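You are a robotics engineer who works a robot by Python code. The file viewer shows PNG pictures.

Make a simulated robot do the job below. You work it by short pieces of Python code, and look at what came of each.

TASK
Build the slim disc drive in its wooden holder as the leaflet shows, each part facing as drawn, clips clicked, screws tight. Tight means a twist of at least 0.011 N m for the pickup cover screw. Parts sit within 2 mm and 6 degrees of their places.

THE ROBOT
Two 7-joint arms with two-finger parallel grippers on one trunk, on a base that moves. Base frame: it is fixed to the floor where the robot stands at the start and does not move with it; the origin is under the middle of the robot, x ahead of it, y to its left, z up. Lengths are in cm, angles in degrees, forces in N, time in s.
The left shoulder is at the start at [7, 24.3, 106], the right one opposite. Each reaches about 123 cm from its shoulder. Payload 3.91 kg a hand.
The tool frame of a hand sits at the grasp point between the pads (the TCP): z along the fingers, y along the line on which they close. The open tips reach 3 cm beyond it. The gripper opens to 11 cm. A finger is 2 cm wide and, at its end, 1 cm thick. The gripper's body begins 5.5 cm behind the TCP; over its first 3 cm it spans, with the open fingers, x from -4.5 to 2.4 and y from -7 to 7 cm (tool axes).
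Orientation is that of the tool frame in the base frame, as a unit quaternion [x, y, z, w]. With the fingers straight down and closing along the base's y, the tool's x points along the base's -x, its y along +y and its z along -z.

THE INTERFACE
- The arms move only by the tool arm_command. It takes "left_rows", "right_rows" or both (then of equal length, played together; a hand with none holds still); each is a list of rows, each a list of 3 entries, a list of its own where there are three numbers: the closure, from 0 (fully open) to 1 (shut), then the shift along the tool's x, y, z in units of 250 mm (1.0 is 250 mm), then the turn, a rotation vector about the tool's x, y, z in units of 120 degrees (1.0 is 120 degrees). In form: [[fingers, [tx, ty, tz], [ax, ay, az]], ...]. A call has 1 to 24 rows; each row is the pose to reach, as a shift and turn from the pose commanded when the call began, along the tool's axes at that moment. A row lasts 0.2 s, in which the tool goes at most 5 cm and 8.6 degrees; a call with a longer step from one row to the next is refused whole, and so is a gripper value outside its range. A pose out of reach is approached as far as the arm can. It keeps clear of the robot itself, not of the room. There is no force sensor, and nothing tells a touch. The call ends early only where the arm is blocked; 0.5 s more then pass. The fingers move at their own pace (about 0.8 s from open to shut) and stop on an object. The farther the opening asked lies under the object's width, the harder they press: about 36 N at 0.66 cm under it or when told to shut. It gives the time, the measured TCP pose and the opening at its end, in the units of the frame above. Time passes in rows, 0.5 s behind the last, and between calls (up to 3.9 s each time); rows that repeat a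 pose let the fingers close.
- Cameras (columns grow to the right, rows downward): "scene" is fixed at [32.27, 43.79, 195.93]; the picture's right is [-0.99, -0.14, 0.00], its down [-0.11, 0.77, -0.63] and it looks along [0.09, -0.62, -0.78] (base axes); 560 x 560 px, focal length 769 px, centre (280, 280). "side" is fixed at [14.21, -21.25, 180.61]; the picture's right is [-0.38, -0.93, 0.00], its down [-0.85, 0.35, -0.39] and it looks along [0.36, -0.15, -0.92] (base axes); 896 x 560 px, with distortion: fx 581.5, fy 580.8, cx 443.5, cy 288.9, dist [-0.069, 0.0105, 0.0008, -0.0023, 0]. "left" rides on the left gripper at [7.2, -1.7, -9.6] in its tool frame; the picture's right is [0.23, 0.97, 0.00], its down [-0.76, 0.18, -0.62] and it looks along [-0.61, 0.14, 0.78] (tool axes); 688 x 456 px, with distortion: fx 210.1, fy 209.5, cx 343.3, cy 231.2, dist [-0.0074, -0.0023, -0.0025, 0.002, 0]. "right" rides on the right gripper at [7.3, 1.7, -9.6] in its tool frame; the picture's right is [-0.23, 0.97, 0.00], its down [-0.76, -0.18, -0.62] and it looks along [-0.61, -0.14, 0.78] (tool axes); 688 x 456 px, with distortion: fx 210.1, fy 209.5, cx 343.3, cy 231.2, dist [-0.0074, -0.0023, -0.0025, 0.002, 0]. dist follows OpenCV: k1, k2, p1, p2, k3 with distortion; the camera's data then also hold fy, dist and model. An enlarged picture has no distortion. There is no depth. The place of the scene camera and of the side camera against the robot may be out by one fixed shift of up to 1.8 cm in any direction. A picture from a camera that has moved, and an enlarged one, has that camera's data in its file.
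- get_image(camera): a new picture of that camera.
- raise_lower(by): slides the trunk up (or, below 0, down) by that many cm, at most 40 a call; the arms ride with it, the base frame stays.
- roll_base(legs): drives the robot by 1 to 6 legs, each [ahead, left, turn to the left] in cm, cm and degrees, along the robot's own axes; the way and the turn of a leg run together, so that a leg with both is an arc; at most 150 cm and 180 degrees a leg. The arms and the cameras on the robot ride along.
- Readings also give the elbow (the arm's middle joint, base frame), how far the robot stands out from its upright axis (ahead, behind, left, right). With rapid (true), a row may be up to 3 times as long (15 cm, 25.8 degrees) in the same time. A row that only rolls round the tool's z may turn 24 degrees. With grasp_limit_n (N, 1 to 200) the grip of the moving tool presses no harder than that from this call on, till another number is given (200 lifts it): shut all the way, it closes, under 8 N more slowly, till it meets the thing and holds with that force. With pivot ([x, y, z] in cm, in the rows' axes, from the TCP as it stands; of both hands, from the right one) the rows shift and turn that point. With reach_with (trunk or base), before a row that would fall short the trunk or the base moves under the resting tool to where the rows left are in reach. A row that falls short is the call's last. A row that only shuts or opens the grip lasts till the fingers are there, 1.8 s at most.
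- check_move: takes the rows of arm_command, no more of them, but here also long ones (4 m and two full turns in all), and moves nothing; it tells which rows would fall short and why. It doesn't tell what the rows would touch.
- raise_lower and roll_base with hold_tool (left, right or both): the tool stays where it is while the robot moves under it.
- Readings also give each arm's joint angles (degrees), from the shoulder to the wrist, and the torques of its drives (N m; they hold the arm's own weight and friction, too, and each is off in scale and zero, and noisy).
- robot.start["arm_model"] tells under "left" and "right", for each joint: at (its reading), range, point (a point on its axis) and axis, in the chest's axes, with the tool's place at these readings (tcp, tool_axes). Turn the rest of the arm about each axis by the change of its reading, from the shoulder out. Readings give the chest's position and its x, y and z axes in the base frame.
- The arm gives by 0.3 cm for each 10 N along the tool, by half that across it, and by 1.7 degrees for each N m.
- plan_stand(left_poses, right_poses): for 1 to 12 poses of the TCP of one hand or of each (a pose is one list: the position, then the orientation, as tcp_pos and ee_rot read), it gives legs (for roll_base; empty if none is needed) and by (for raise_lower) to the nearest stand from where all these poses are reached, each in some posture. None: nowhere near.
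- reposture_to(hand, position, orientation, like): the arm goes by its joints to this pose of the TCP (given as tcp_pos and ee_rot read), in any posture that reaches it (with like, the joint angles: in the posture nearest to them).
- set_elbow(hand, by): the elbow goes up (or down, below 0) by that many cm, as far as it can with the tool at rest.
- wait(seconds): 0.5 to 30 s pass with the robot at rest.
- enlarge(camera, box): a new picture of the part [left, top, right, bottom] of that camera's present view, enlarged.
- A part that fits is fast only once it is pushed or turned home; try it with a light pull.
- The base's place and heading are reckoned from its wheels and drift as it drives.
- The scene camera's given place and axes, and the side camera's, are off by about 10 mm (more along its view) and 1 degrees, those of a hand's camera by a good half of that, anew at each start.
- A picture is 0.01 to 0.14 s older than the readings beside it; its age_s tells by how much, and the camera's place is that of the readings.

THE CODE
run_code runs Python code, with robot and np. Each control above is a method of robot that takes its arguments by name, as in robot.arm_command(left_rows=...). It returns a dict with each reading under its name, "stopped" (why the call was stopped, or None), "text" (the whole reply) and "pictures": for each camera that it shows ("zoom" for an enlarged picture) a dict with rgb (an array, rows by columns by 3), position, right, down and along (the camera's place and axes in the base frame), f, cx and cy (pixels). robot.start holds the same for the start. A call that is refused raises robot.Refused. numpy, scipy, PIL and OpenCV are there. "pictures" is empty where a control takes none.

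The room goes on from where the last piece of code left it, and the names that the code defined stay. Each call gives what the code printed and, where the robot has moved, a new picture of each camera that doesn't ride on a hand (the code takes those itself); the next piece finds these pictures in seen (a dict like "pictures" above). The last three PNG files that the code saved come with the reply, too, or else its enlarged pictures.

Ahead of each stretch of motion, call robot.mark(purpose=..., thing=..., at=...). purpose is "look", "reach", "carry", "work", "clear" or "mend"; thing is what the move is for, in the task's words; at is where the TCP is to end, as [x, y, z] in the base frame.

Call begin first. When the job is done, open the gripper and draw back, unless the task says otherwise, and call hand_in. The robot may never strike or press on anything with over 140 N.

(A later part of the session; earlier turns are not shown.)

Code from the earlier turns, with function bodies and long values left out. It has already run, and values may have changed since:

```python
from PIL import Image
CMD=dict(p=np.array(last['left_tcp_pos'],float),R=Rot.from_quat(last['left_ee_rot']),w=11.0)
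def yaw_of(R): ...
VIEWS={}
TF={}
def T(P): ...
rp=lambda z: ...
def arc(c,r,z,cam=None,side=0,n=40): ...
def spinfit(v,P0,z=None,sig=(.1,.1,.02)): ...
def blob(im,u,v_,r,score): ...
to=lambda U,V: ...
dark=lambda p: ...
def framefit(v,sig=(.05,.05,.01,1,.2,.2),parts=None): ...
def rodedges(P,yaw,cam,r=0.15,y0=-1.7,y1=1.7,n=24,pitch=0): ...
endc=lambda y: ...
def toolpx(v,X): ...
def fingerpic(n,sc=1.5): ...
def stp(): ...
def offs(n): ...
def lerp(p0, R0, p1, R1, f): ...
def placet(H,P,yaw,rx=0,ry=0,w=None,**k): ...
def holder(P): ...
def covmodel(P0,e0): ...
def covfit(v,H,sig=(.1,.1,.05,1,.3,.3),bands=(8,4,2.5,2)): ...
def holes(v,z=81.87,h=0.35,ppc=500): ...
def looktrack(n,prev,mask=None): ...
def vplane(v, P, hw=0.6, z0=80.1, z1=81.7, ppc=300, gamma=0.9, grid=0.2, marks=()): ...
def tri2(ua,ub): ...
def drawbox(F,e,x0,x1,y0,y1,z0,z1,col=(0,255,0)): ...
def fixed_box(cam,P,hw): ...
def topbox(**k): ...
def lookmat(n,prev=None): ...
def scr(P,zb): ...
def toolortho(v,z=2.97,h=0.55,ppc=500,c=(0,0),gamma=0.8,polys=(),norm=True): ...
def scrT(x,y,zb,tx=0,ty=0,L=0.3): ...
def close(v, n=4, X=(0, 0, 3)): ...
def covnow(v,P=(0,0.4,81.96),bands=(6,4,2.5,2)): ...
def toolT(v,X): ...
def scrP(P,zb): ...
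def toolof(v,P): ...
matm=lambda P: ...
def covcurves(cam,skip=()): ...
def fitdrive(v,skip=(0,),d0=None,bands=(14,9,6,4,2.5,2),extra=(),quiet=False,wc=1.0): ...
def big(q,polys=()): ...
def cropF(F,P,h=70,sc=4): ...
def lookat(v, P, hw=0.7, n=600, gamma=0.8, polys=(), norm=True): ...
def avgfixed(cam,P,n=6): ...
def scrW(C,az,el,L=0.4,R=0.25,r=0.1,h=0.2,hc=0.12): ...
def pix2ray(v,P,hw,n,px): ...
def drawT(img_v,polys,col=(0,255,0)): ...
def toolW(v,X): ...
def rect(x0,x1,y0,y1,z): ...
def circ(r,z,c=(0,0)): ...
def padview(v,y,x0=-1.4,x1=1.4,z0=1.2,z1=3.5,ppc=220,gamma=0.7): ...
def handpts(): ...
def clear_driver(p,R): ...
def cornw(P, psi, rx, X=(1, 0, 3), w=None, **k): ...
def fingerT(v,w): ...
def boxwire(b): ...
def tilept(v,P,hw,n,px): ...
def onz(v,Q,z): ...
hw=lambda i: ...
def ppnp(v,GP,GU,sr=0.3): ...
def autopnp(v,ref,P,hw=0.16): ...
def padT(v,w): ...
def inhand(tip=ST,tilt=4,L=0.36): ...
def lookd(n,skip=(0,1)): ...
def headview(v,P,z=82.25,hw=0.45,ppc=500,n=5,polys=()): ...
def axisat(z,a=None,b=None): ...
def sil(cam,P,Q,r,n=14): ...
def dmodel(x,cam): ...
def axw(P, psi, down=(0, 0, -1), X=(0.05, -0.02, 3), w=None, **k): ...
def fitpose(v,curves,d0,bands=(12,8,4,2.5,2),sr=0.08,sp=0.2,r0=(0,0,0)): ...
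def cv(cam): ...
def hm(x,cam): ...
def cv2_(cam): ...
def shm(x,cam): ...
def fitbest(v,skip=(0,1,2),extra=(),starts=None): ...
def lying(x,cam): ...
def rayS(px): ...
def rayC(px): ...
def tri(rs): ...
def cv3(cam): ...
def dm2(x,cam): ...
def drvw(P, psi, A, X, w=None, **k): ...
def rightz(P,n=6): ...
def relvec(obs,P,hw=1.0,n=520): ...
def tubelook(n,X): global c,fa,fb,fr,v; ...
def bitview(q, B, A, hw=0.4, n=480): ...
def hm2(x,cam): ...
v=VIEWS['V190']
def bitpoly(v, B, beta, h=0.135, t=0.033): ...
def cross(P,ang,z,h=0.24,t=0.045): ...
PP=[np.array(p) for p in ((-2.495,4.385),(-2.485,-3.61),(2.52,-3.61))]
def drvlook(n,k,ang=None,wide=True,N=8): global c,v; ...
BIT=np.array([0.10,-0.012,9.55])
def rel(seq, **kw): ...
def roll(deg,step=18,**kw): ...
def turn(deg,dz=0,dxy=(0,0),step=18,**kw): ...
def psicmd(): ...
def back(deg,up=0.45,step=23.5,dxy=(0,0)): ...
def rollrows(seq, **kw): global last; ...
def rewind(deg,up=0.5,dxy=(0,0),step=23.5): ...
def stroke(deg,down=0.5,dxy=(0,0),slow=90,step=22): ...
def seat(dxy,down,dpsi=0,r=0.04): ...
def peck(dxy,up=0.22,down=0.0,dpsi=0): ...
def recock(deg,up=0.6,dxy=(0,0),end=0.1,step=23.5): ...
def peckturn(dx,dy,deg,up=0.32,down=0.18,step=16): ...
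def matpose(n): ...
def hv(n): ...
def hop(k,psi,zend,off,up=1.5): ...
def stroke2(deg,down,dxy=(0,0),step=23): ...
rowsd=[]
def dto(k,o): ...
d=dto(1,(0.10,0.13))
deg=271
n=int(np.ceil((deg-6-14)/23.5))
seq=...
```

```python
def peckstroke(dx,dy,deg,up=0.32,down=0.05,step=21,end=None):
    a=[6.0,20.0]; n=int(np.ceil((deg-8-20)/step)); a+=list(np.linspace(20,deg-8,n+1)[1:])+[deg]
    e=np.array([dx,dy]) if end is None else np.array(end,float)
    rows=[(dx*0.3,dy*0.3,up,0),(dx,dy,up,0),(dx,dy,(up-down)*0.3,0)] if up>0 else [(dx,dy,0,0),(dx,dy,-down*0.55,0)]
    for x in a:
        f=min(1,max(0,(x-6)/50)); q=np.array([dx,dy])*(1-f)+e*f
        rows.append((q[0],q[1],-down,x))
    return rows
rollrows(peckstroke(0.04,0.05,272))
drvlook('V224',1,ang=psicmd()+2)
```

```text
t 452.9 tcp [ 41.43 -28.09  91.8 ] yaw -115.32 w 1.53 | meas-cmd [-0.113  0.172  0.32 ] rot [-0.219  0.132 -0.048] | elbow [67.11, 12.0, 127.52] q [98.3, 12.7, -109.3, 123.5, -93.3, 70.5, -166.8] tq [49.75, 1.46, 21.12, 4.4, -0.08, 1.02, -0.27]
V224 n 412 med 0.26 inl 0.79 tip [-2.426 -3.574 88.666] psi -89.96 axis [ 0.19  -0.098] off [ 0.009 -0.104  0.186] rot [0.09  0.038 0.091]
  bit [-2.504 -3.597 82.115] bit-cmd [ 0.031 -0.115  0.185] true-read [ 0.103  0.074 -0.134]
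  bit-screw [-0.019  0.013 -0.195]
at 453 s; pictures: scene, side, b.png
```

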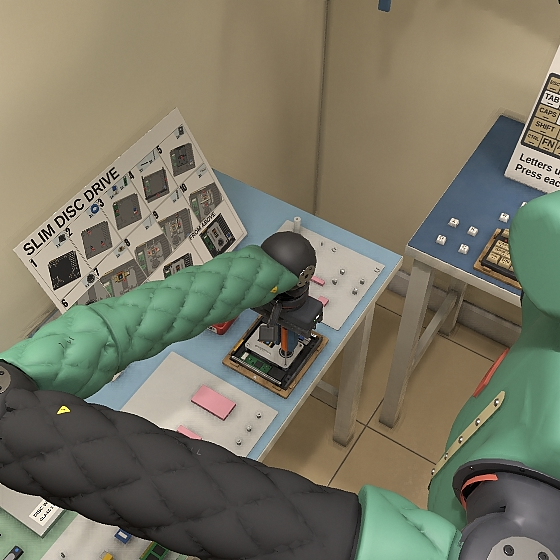

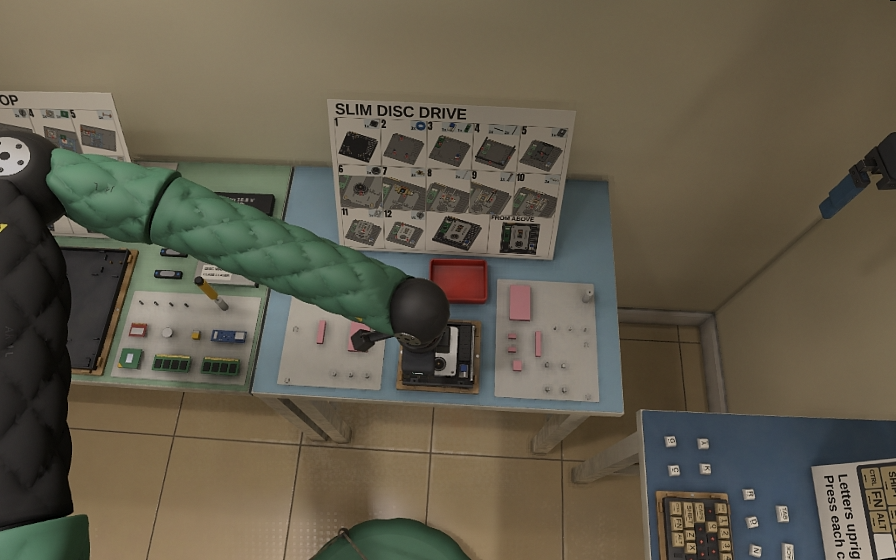

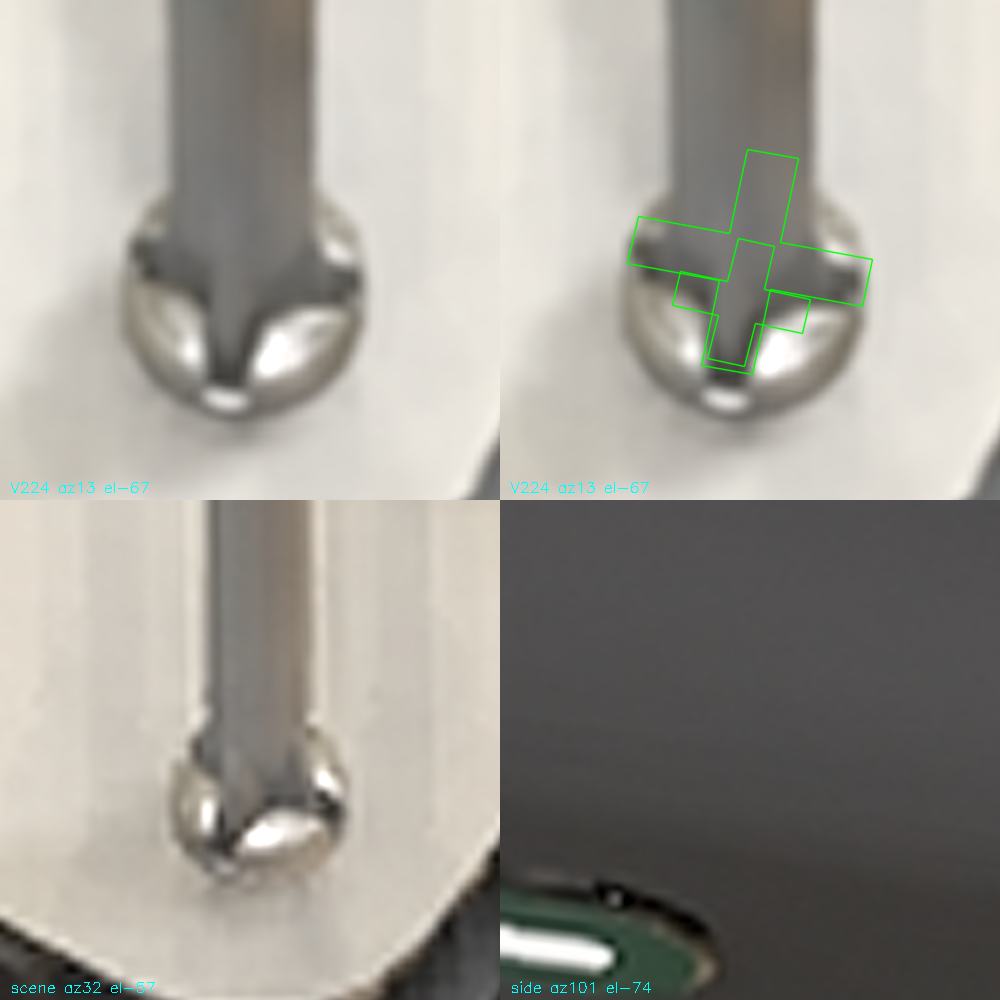

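```python
recock(273,up=0.65,dxy=(0,0),end=0.02)
drvlook('V225',1,ang=4)
```

```text
t 456.8 tcp [ 41.38 -28.11  91.81] yaw -202.15 w 1.53 | meas-cmd [-0.163  0.152  0.31 ] rot [-0.112  0.022  0.126] | elbow [68.05, 13.24, 122.37] q [92.2, 14.2, -104.2, 123.4, -96.4, 77.3, 105.9] tq [51.73, -1.41, 26.28, 6.14, -0.33, 0.17, -0.38]
V225 n 547 med 0.37 inl 0.87 tip [-2.474 -3.691 88.704] psi -177.09 axis [-0.055  0.075] off [-0.039 -0.221  0.204] rot [ 0.131 -0.114 -0.22 ]
  bit [-2.497 -3.583 82.155] bit-cmd [-0.045 -0.212  0.205] true-read [ 0.024 -0.009 -0.106]
  bit-screw [-0.012  0.027 -0.155]
at 457 s; pictures: scene, side, b.png
```

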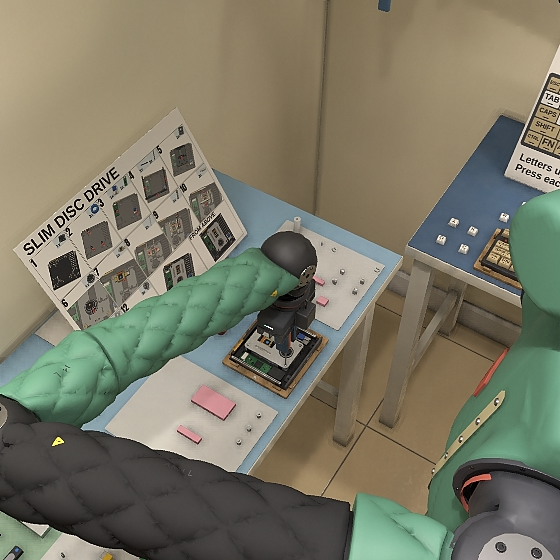

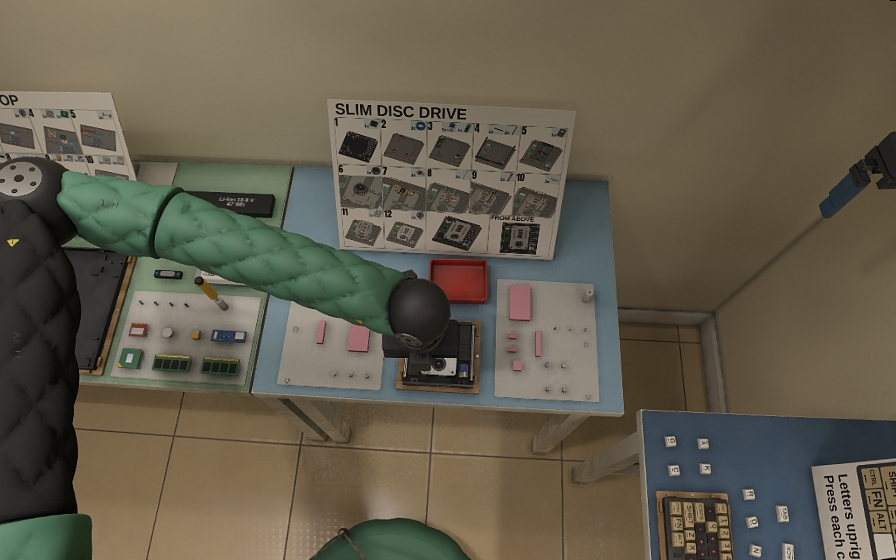

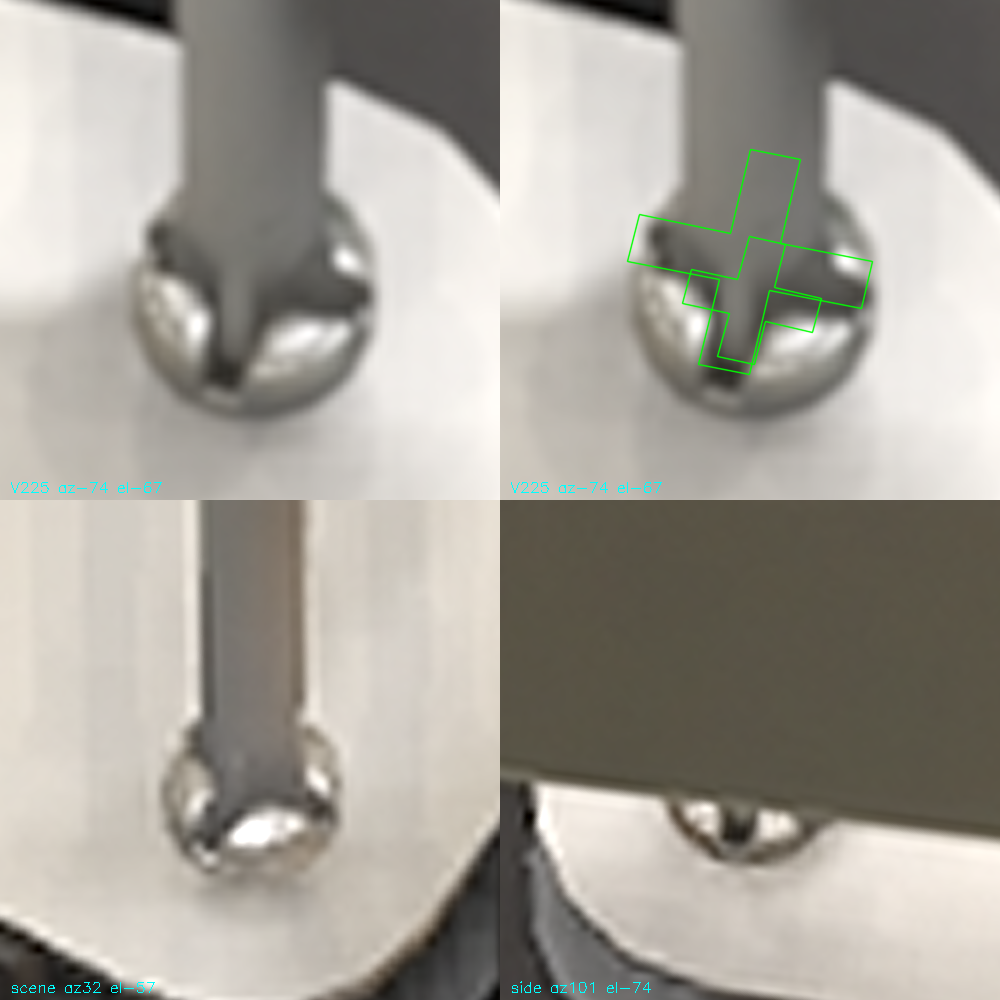

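```python
stroke2(273,0.10,step=21)
drvlook('V226',1,ang=psicmd()+2)
a=Image.open('b.png').copy()
b=toolT(v,BIT)-np.r_[PP[1],82.31]
if np.hypot(b[0],b[1])<0.08:
    recock(272,up=0.65,dxy=(0,0),end=0.04)
    drvlook('V227',1,ang=2)
a.save('a.png')
```

```text
t 460.2 tcp [ 41.38 -28.12  91.77] yaw -115.58 w 1.53 | meas-cmd [-0.163  0.142  0.37 ] rot [-0.035 -0.158 -0.303] | elbow [67.28, 11.54, 128.39] q [99.4, 12.1, -110.2, 123.5, -92.9, 69.7, -166.7] tq [50.66, 0.88, 22.2, 3.55, -0.28, 0.42, -0.42]
V226 n 413 med 0.24 inl 0.78 tip [-2.4   -3.598 88.647] psi -89.99 axis [-0.051  0.091] off [ 0.035 -0.128  0.247] rot [0.042 0.054 0.317]
  bit [-2.505 -3.599 82.097] bit-cmd [ 0.03  -0.117  0.247] true-read [ 0.096  0.073 -0.123]
  bit-screw [-0.02   0.011 -0.213]
t 463.8 tcp [ 41.43 -28.08  91.77] yaw -203.43 w 1.53 | meas-cmd [-0.113  0.182  0.33 ] rot [-0.066  0.248 -0.155] | elbow [67.95, 13.16, 123.47] q [93.5, 13.9, -105.6, 123.4, -95.6, 75.6, 104.7] tq [50.99, -2.72, 26.02, 4.37, -0.66, 0.39, -0.32]
V227 n 541 med 0.26 inl 0.87 tip [-2.495 -3.651 88.676] psi -178.12 axis [-0.01  -0.168] off [-0.06  -0.181  0.236] rot [ 0.147 -0.1    0.032]
  bit [-2.511 -3.571 82.126] bit-cmd [-0.06  -0.201  0.236] true-read [ 0.048  0.009 -0.094]
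  bit-screw [-0.026  0.039 -0.184]
at 464 s; pictures: scene, side, b.png, a.png
```

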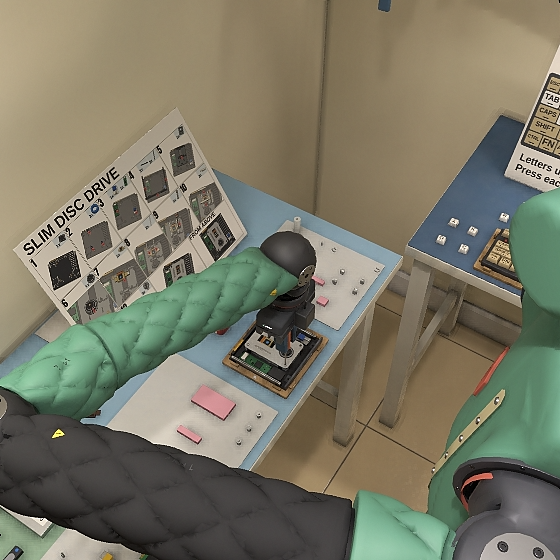

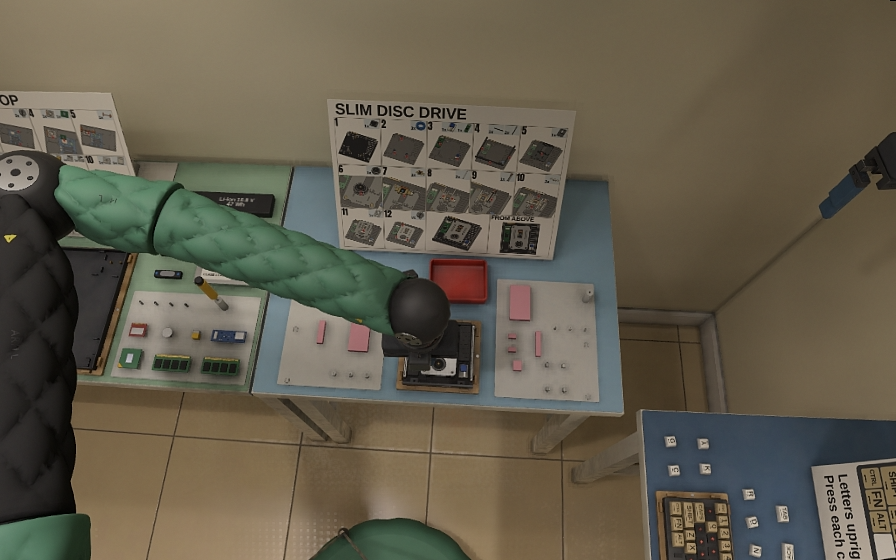

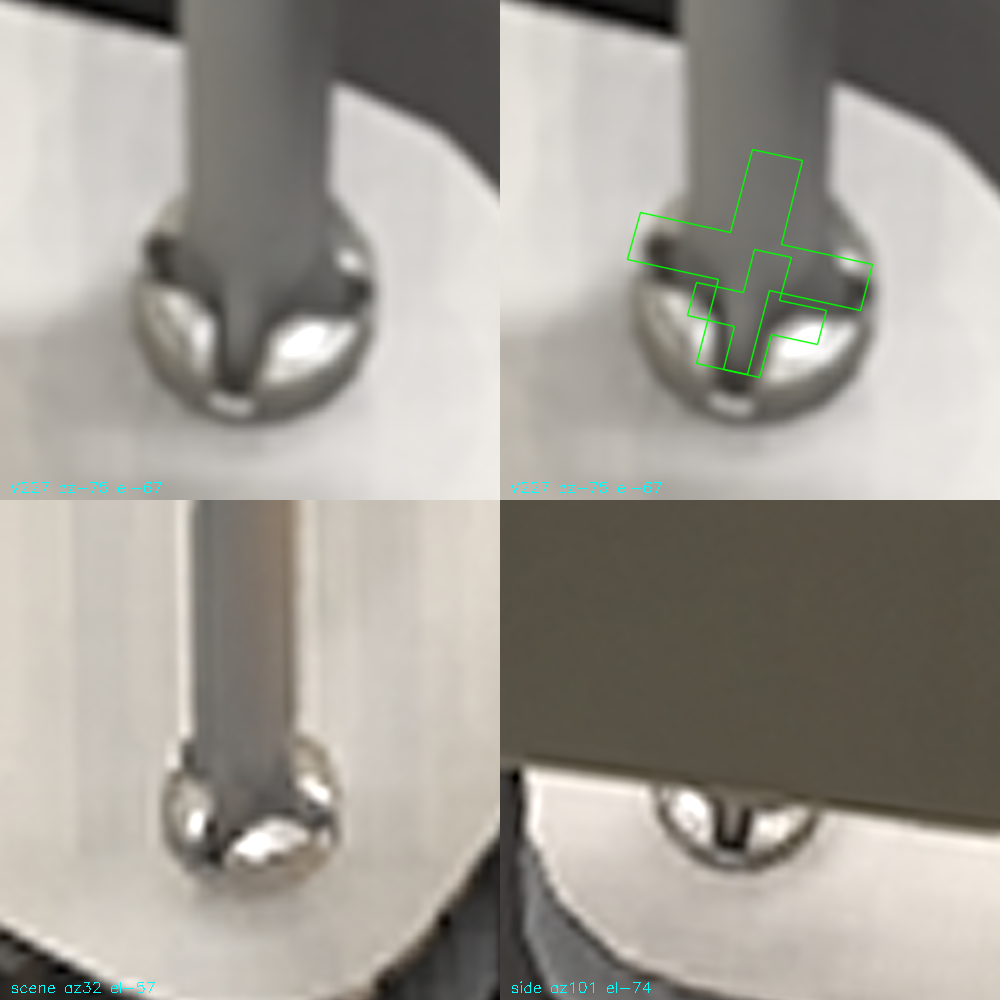

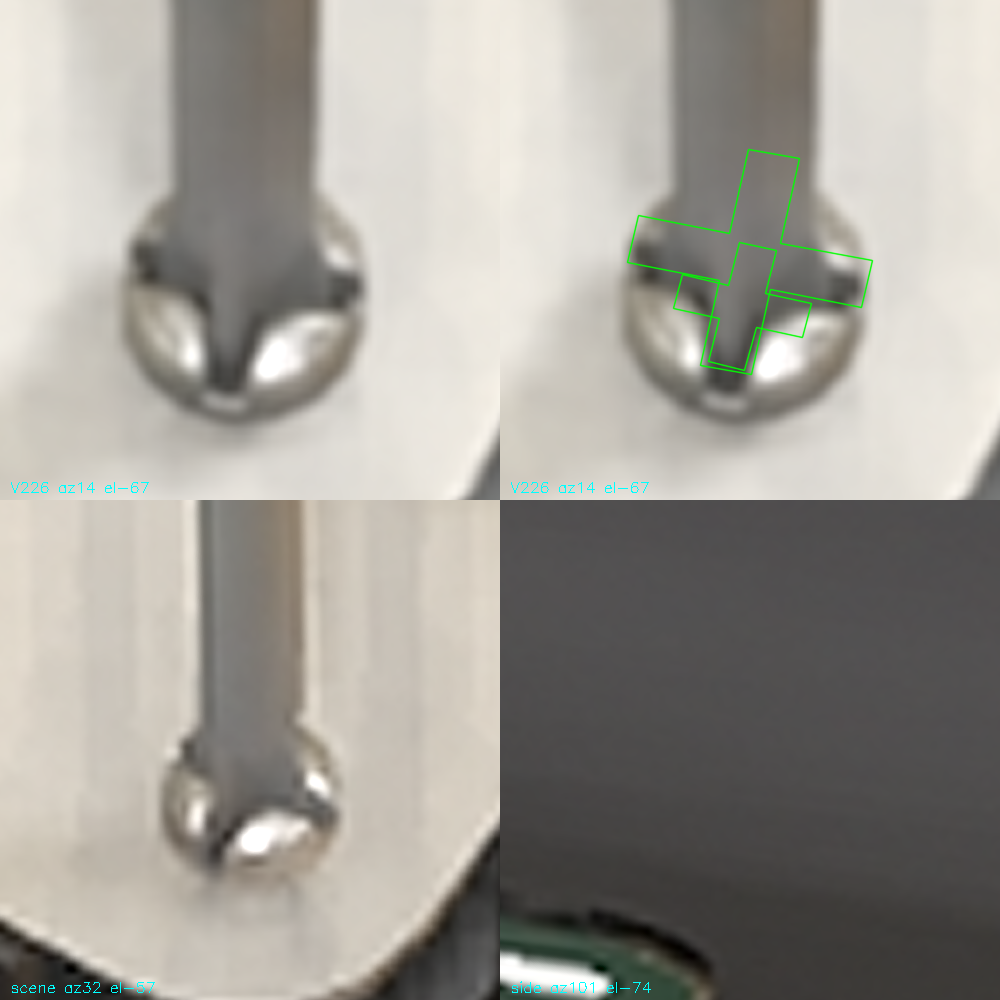

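```python
def cycle(k,n1,n2,deg,back,down=0.08,end=0.04):
    stroke2(deg,down,step=21)
    drvlook(n1,k,ang=psicmd()+2)
    a=Image.open('b.png').copy()
    b=toolT(v,BIT)-np.r_[PP[k],82.31]
    if np.hypot(b[0],b[1])<0.08:
        recock(back,up=0.65,dxy=(0,0),end=end)
        drvlook(n2,k,ang=psicmd())
        a.save('a.png')
cycle(1,'V228','V229',272,272.5)
```

```text
t 467.2 tcp [ 41.46 -28.1   91.75] yaw -115.58 w 1.53 | meas-cmd [-0.083  0.162  0.39 ] rot [-0.035 -0.158 -0.303] | elbow [67.41, 11.1, 129.24] q [99.9, 11.8, -110.8, 123.5, -92.9, 69.0, -166.4] tq [50.74, 0.96, 21.75, 5.16, 0.02, 0.29, -0.32]
V228 n 413 med 0.26 inl 0.80 tip [-2.392 -3.606 88.622] psi -89.95 axis [-0.124  0.099] off [ 0.043 -0.136  0.262] rot [0.105 0.016 0.355]
  bit [-2.506 -3.607 82.073] bit-cmd [ 0.029 -0.125  0.263] true-read [ 0.156  0.    -0.128]
  bit-screw [-0.021  0.003 -0.237]
t 470.7 tcp [ 41.46 -28.18  91.78] yaw -202.96 w 1.53 | meas-cmd [-0.083  0.082  0.38 ] rot [ 0.27   0.179 -0.183] | elbow [67.75, 12.5, 125.14] q [95.4, 13.3, -106.9, 123.3, -94.3, 73.9, 105.4] tq [49.78, -1.61, 23.15, 4.12, -0.57, 0.36, -0.46]
V229 n 550 med 0.36 inl 0.87 tip [-2.457 -3.683 88.782] psi -177.67 axis [-0.272 -0.274] off [-0.022 -0.213  0.382] rot [ 0.093 -0.047  0.018]
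  bit [-2.504 -3.615 82.231] bit-cmd [-0.053 -0.245  0.381] true-read [ 0.026 -0.088  0.002]
  bit-screw [-0.019 -0.005 -0.079]
at 471 s; pictures: scene, side, b.png, a.png
```

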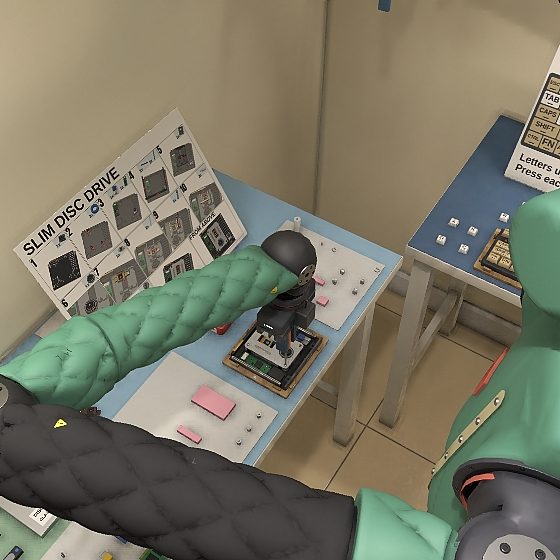

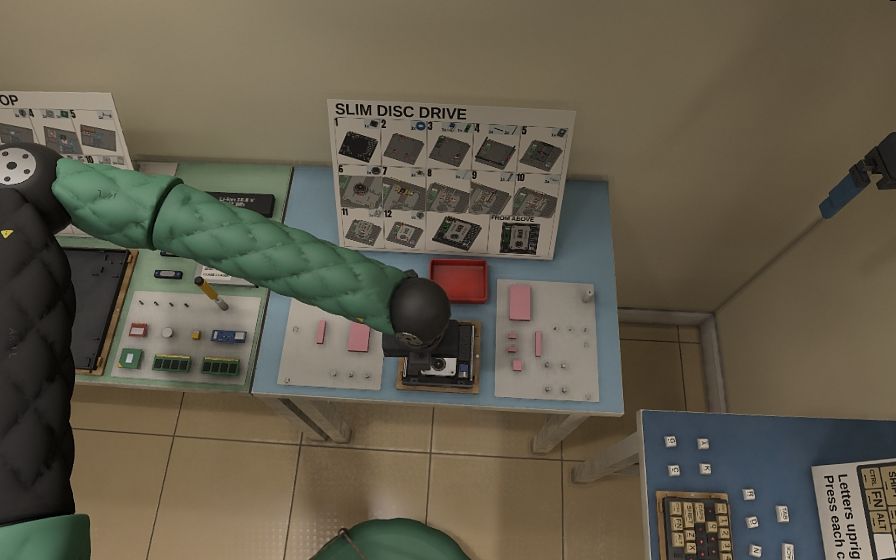

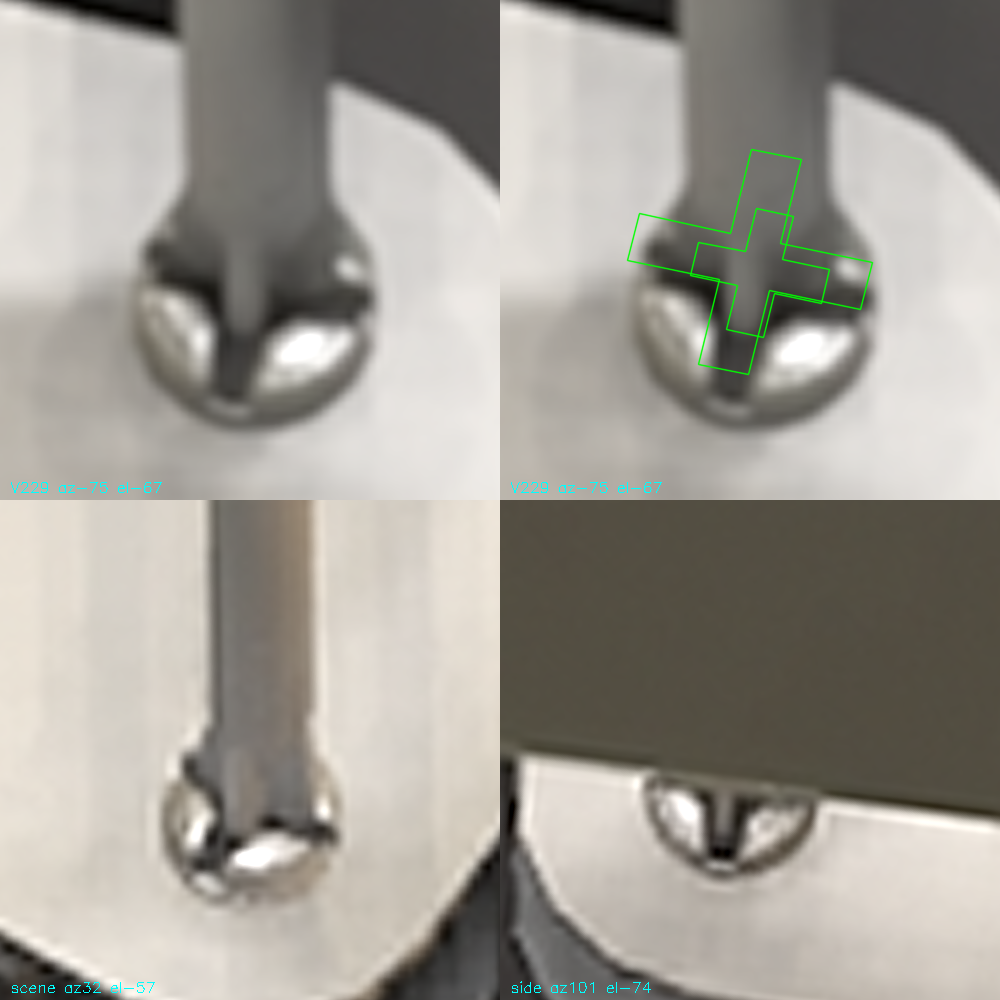

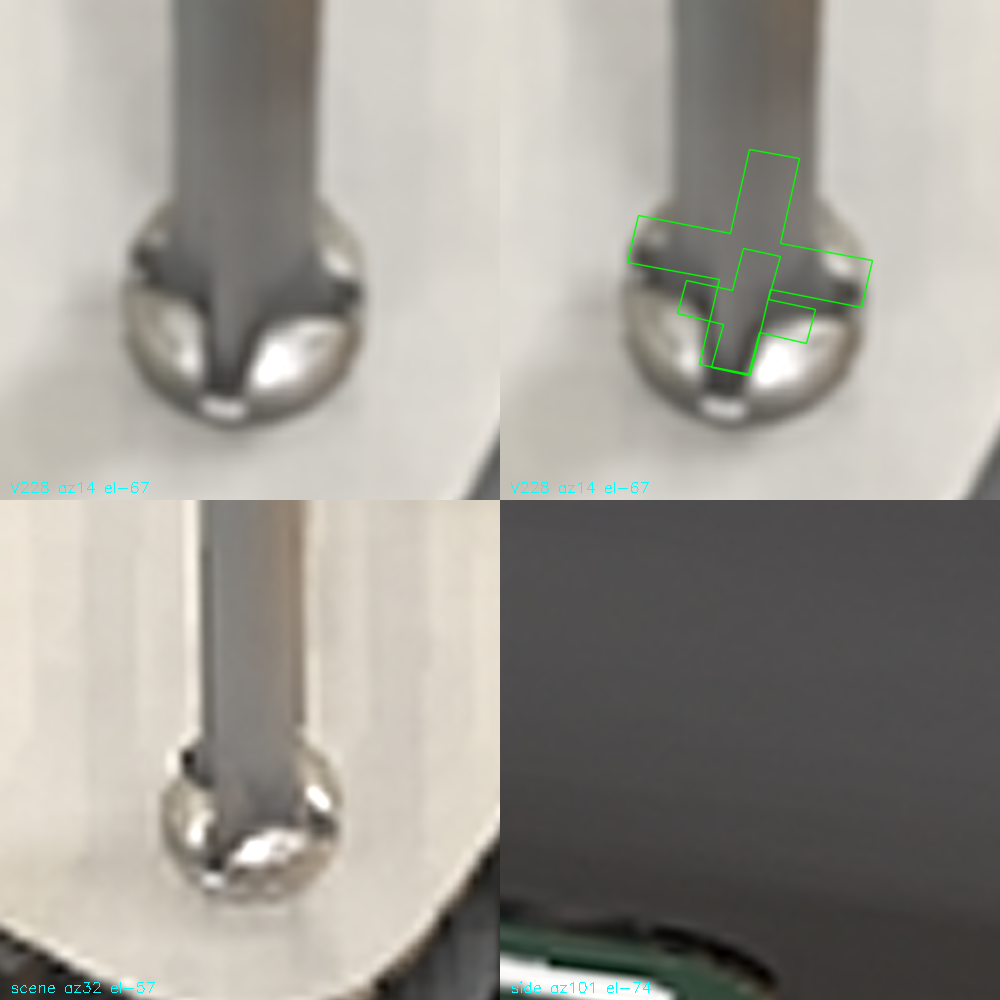

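```python
rollrows(peckstroke(0.0,0.04,272.5,up=0.36,down=0.06,end=(0,0.0)))
drvlook('V230',1,ang=psicmd()+2)
```

```text
t 474.8 tcp [ 41.51 -28.18  91.68] yaw -115.32 w 1.53 | meas-cmd [-0.033  0.082  0.34 ] rot [-0.123  0.194 -0.048] | elbow [67.04, 10.72, 129.9] q [100.6, 11.5, -111.7, 123.3, -92.3, 67.8, -166.5] tq [51.48, 0.11, 22.39, 5.0, -0.1, 0.52, -0.37]
V230 n 419 med 0.24 inl 0.79 tip [-2.401 -3.574 88.604] psi -89.98 axis [ 0.04 -0.19] off [ 0.034 -0.104  0.264] rot [ 0.168 -0.005  0.071]
  bit [-2.497 -3.607 82.054] bit-cmd [ 0.038 -0.125  0.264] true-read [ 0.084 -0.032 -0.076]
  bit-screw [-0.012  0.003 -0.256]
at 475 s; pictures: scene, side, b.png
```

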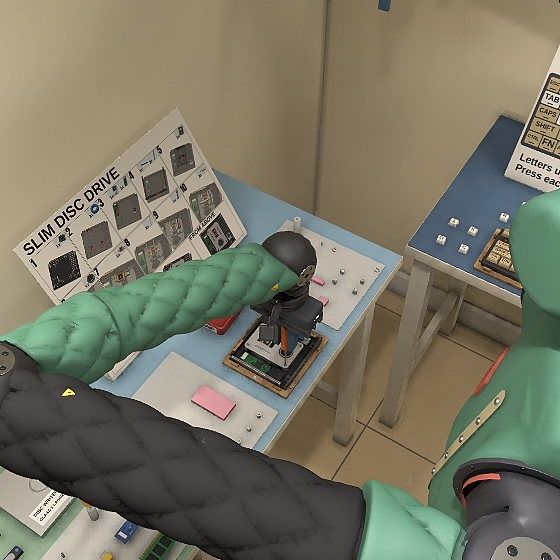

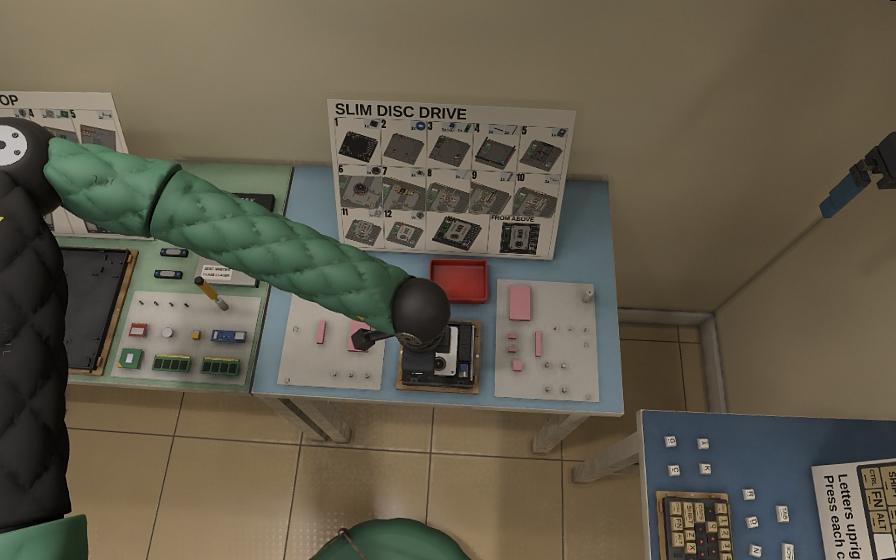

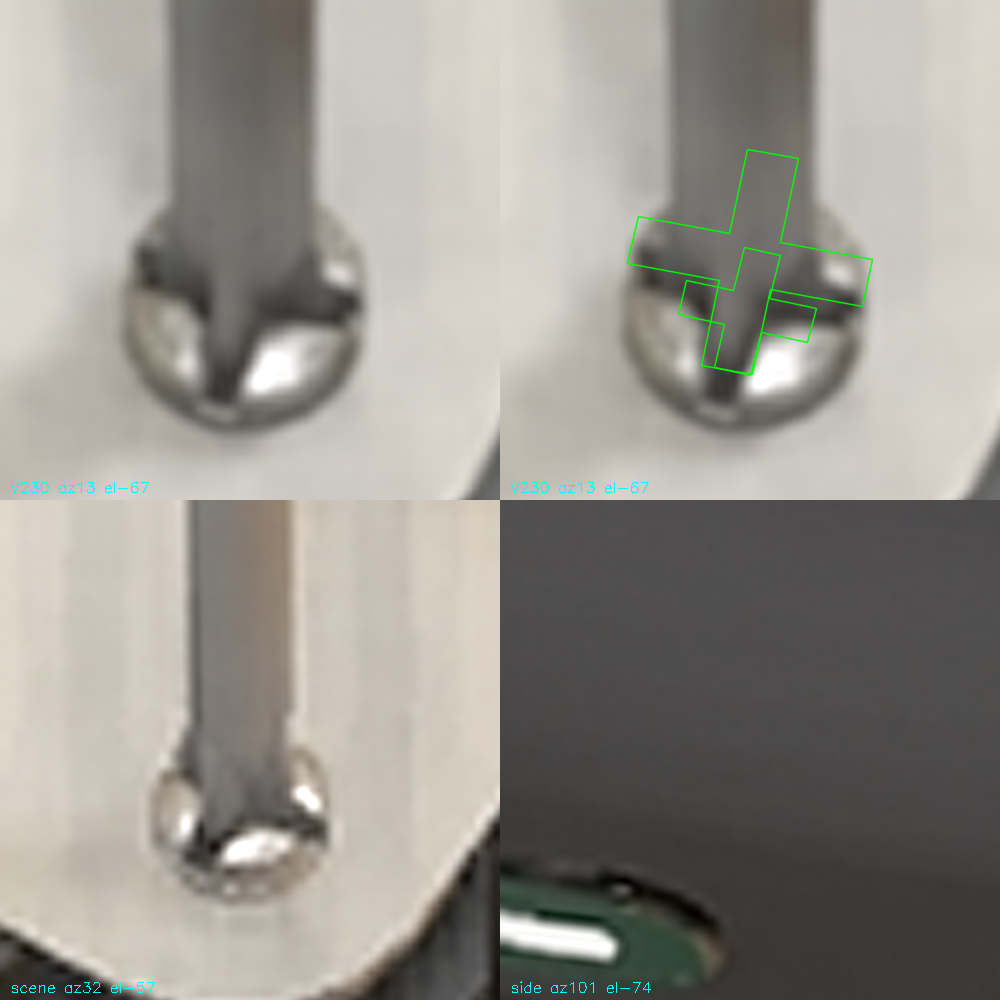

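```python
recock(271.5,up=0.65,dxy=(0,0.015),end=0.03)
drvlook('V231',1,ang=1)
```

```text
t 478.5 tcp [ 41.66 -28.04  91.61] yaw -203.90 w 1.53 | meas-cmd [0.103 0.229 0.24 ] rot [-0.041  0.36  -0.128] | elbow [67.46, 12.41, 126.74] q [96.9, 13.0, -108.6, 123.4, -94.0, 71.7, 104.6] tq [51.65, 0.28, 25.17, 4.55, -0.37, 0.21, -0.37]
V231 n 545 med 0.28 inl 0.87 tip [-2.509 -3.647 88.614] psi -178.50 axis [ 0.076 -0.219] off [-0.074 -0.192  0.244] rot [ 0.066 -0.13   0.131]
  bit [-2.515 -3.573 82.064] bit-cmd [-0.066 -0.217  0.244] true-read [ 0.167 -0.172  0.004]
  bit-screw [-0.03   0.037 -0.246]
at 478 s; pictures: scene, side, b.png
```

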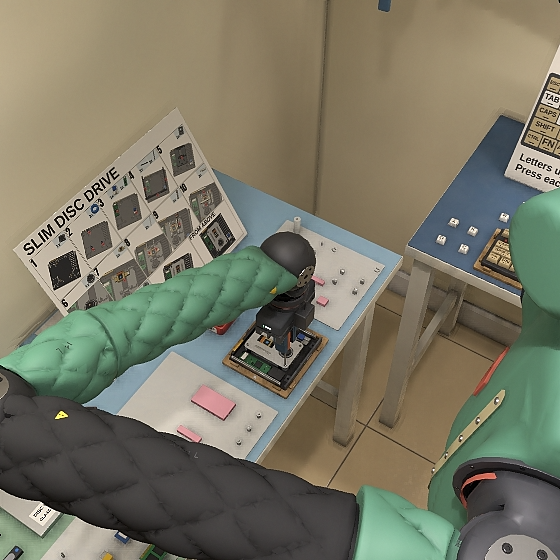

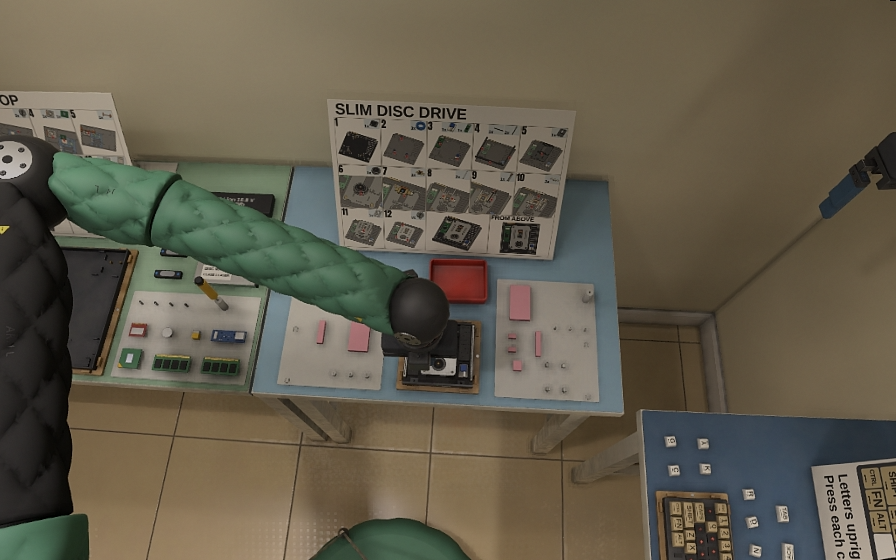

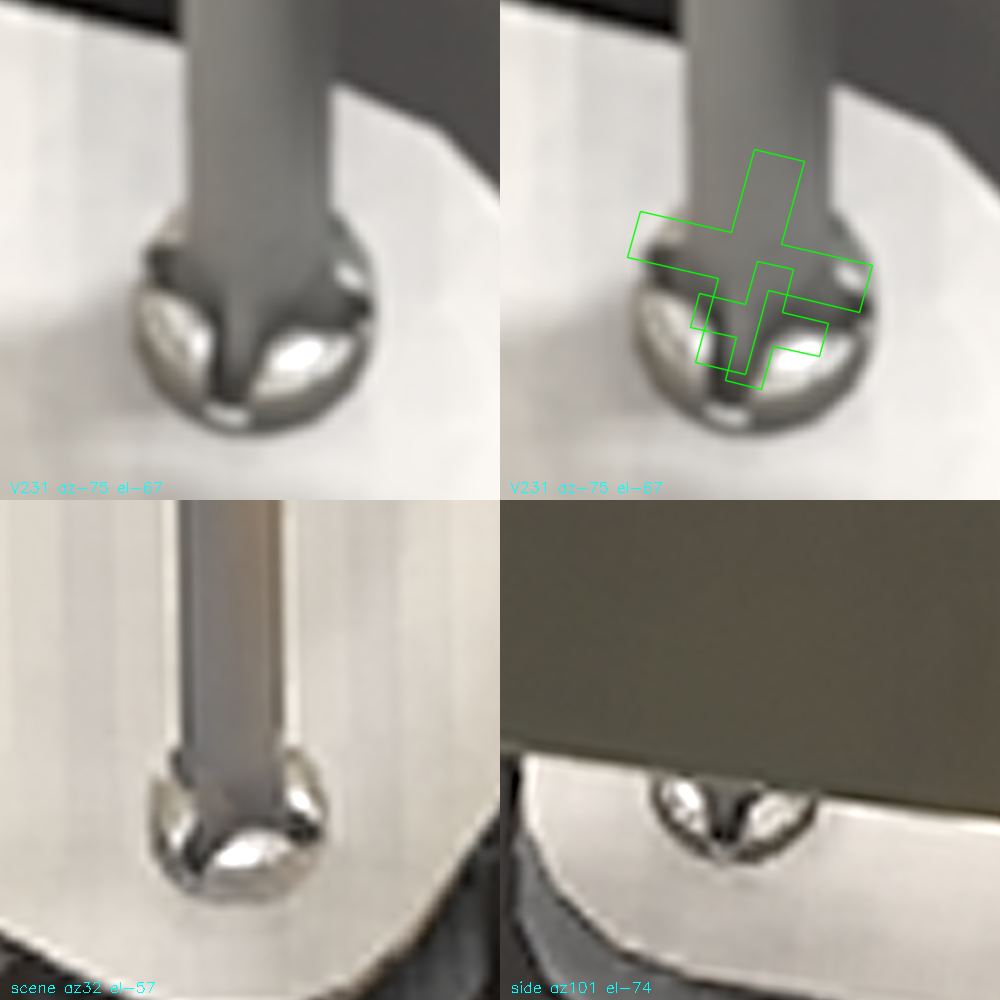

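```python
def tighten(deg,down=0.0,step=14):
    n=max(1,int(np.ceil((deg-6)/step)))
    rollrows([(0,0,-down,6)]+[(0,0,-down,a) for a in np.linspace(6,deg,n+1)[1:]])
tighten(135,0.15)
drvlook('V232',1,ang=psicmd()+2)
```

```text
t 481.1 tcp [ 41.51 -28.09  91.55] yaw 21.32 w 1.53 | meas-cmd [-0.047  0.179  0.33 ] rot [-0.113 -0.021  0.09 ] | elbow [67.12, 11.33, 129.21] q [99.6, 11.8, -110.9, 123.4, -93.0, 68.9, -29.7] tq [44.79, -0.98, 23.45, 4.68, -0.03, 0.24, -0.45]
V232 n 516 med 0.33 inl 0.90 tip [-2.549 -3.601 88.55 ] psi 46.67 axis [0.002 0.339] off [-0.114 -0.146  0.33 ] rot [-0.034 -0.284  0.08 ]
  bit [-2.468 -3.623 82.   ] bit-cmd [-0.114 -0.108  0.33 ] true-read [ 0.023 -0.031  0.   ]
  bit-screw [ 0.017 -0.013 -0.31 ]
at 481 s; pictures: scene, side, b.png
```

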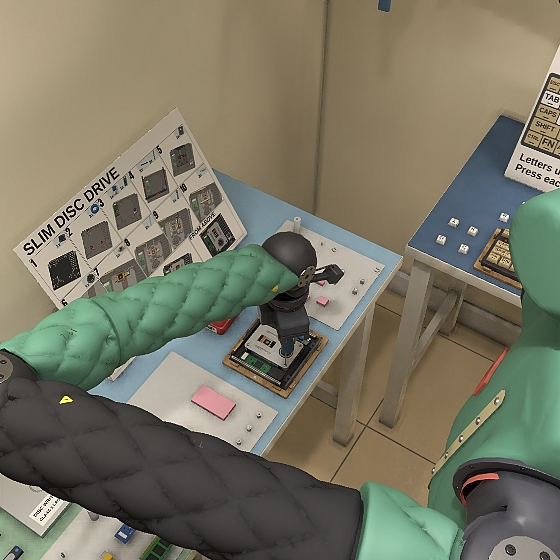

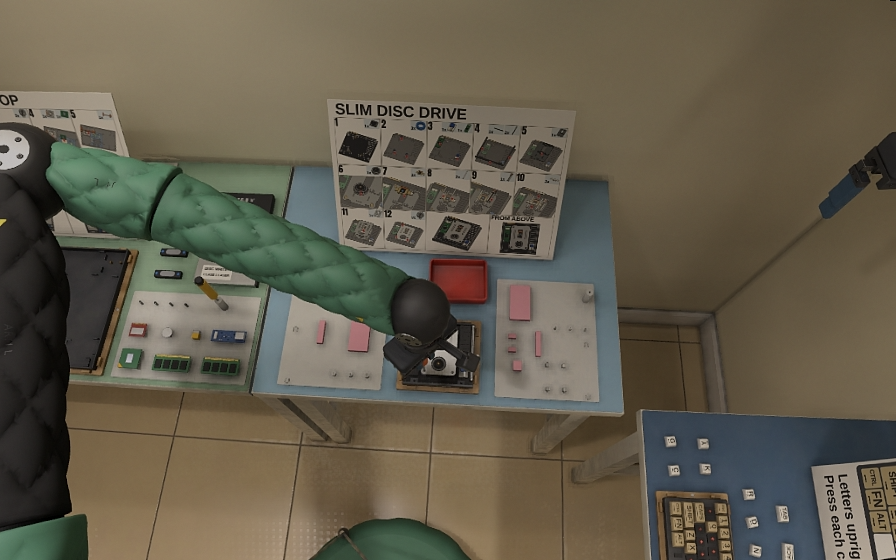

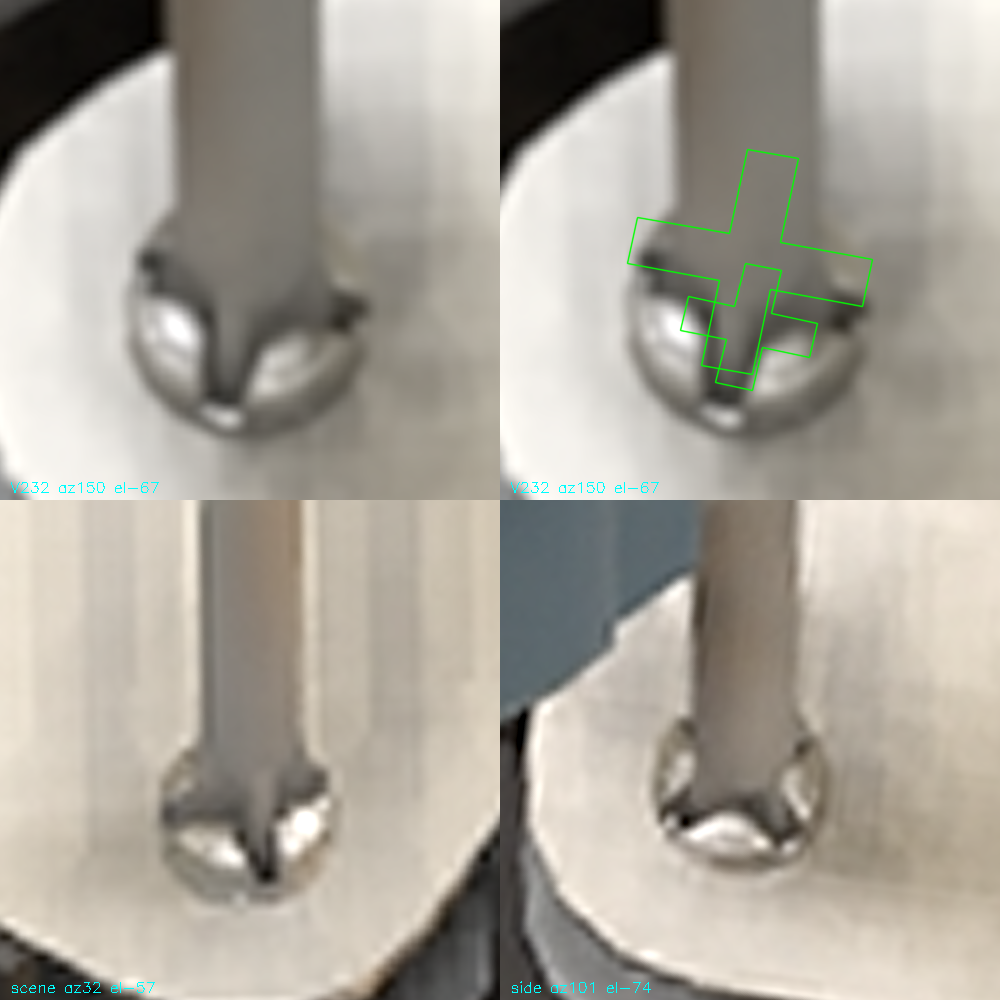

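```python
tighten(60,0.0)
drvlook('V233',1,ang=psicmd()+2)
```

```text
t 482.4 tcp [ 41.48 -28.08  91.55] yaw -38.54 w 1.53 | meas-cmd [-0.077  0.189  0.33 ] rot [0.    0.    0.237] | elbow [66.93, 11.35, 129.5] q [100.6, 11.6, -111.6, 123.5, -92.5, 67.9, -89.7] tq [51.36, -0.85, 23.59, 4.8, -0.29, 0.4, -0.45]
V233 n 404 med 0.28 inl 0.87 tip [-2.464 -3.854 88.587] psi -13.28 axis [-0.077  0.242] off [-0.029 -0.399  0.367] rot [-0.034 -0.252 -0.018]
  bit [-2.484 -3.927 82.037] bit-cmd [-0.037 -0.372  0.367] true-read [ 0.109 -0.249  0.037]
  bit-screw [ 0.001 -0.317 -0.273]
at 482 s; pictures: scene, side, b.png
```

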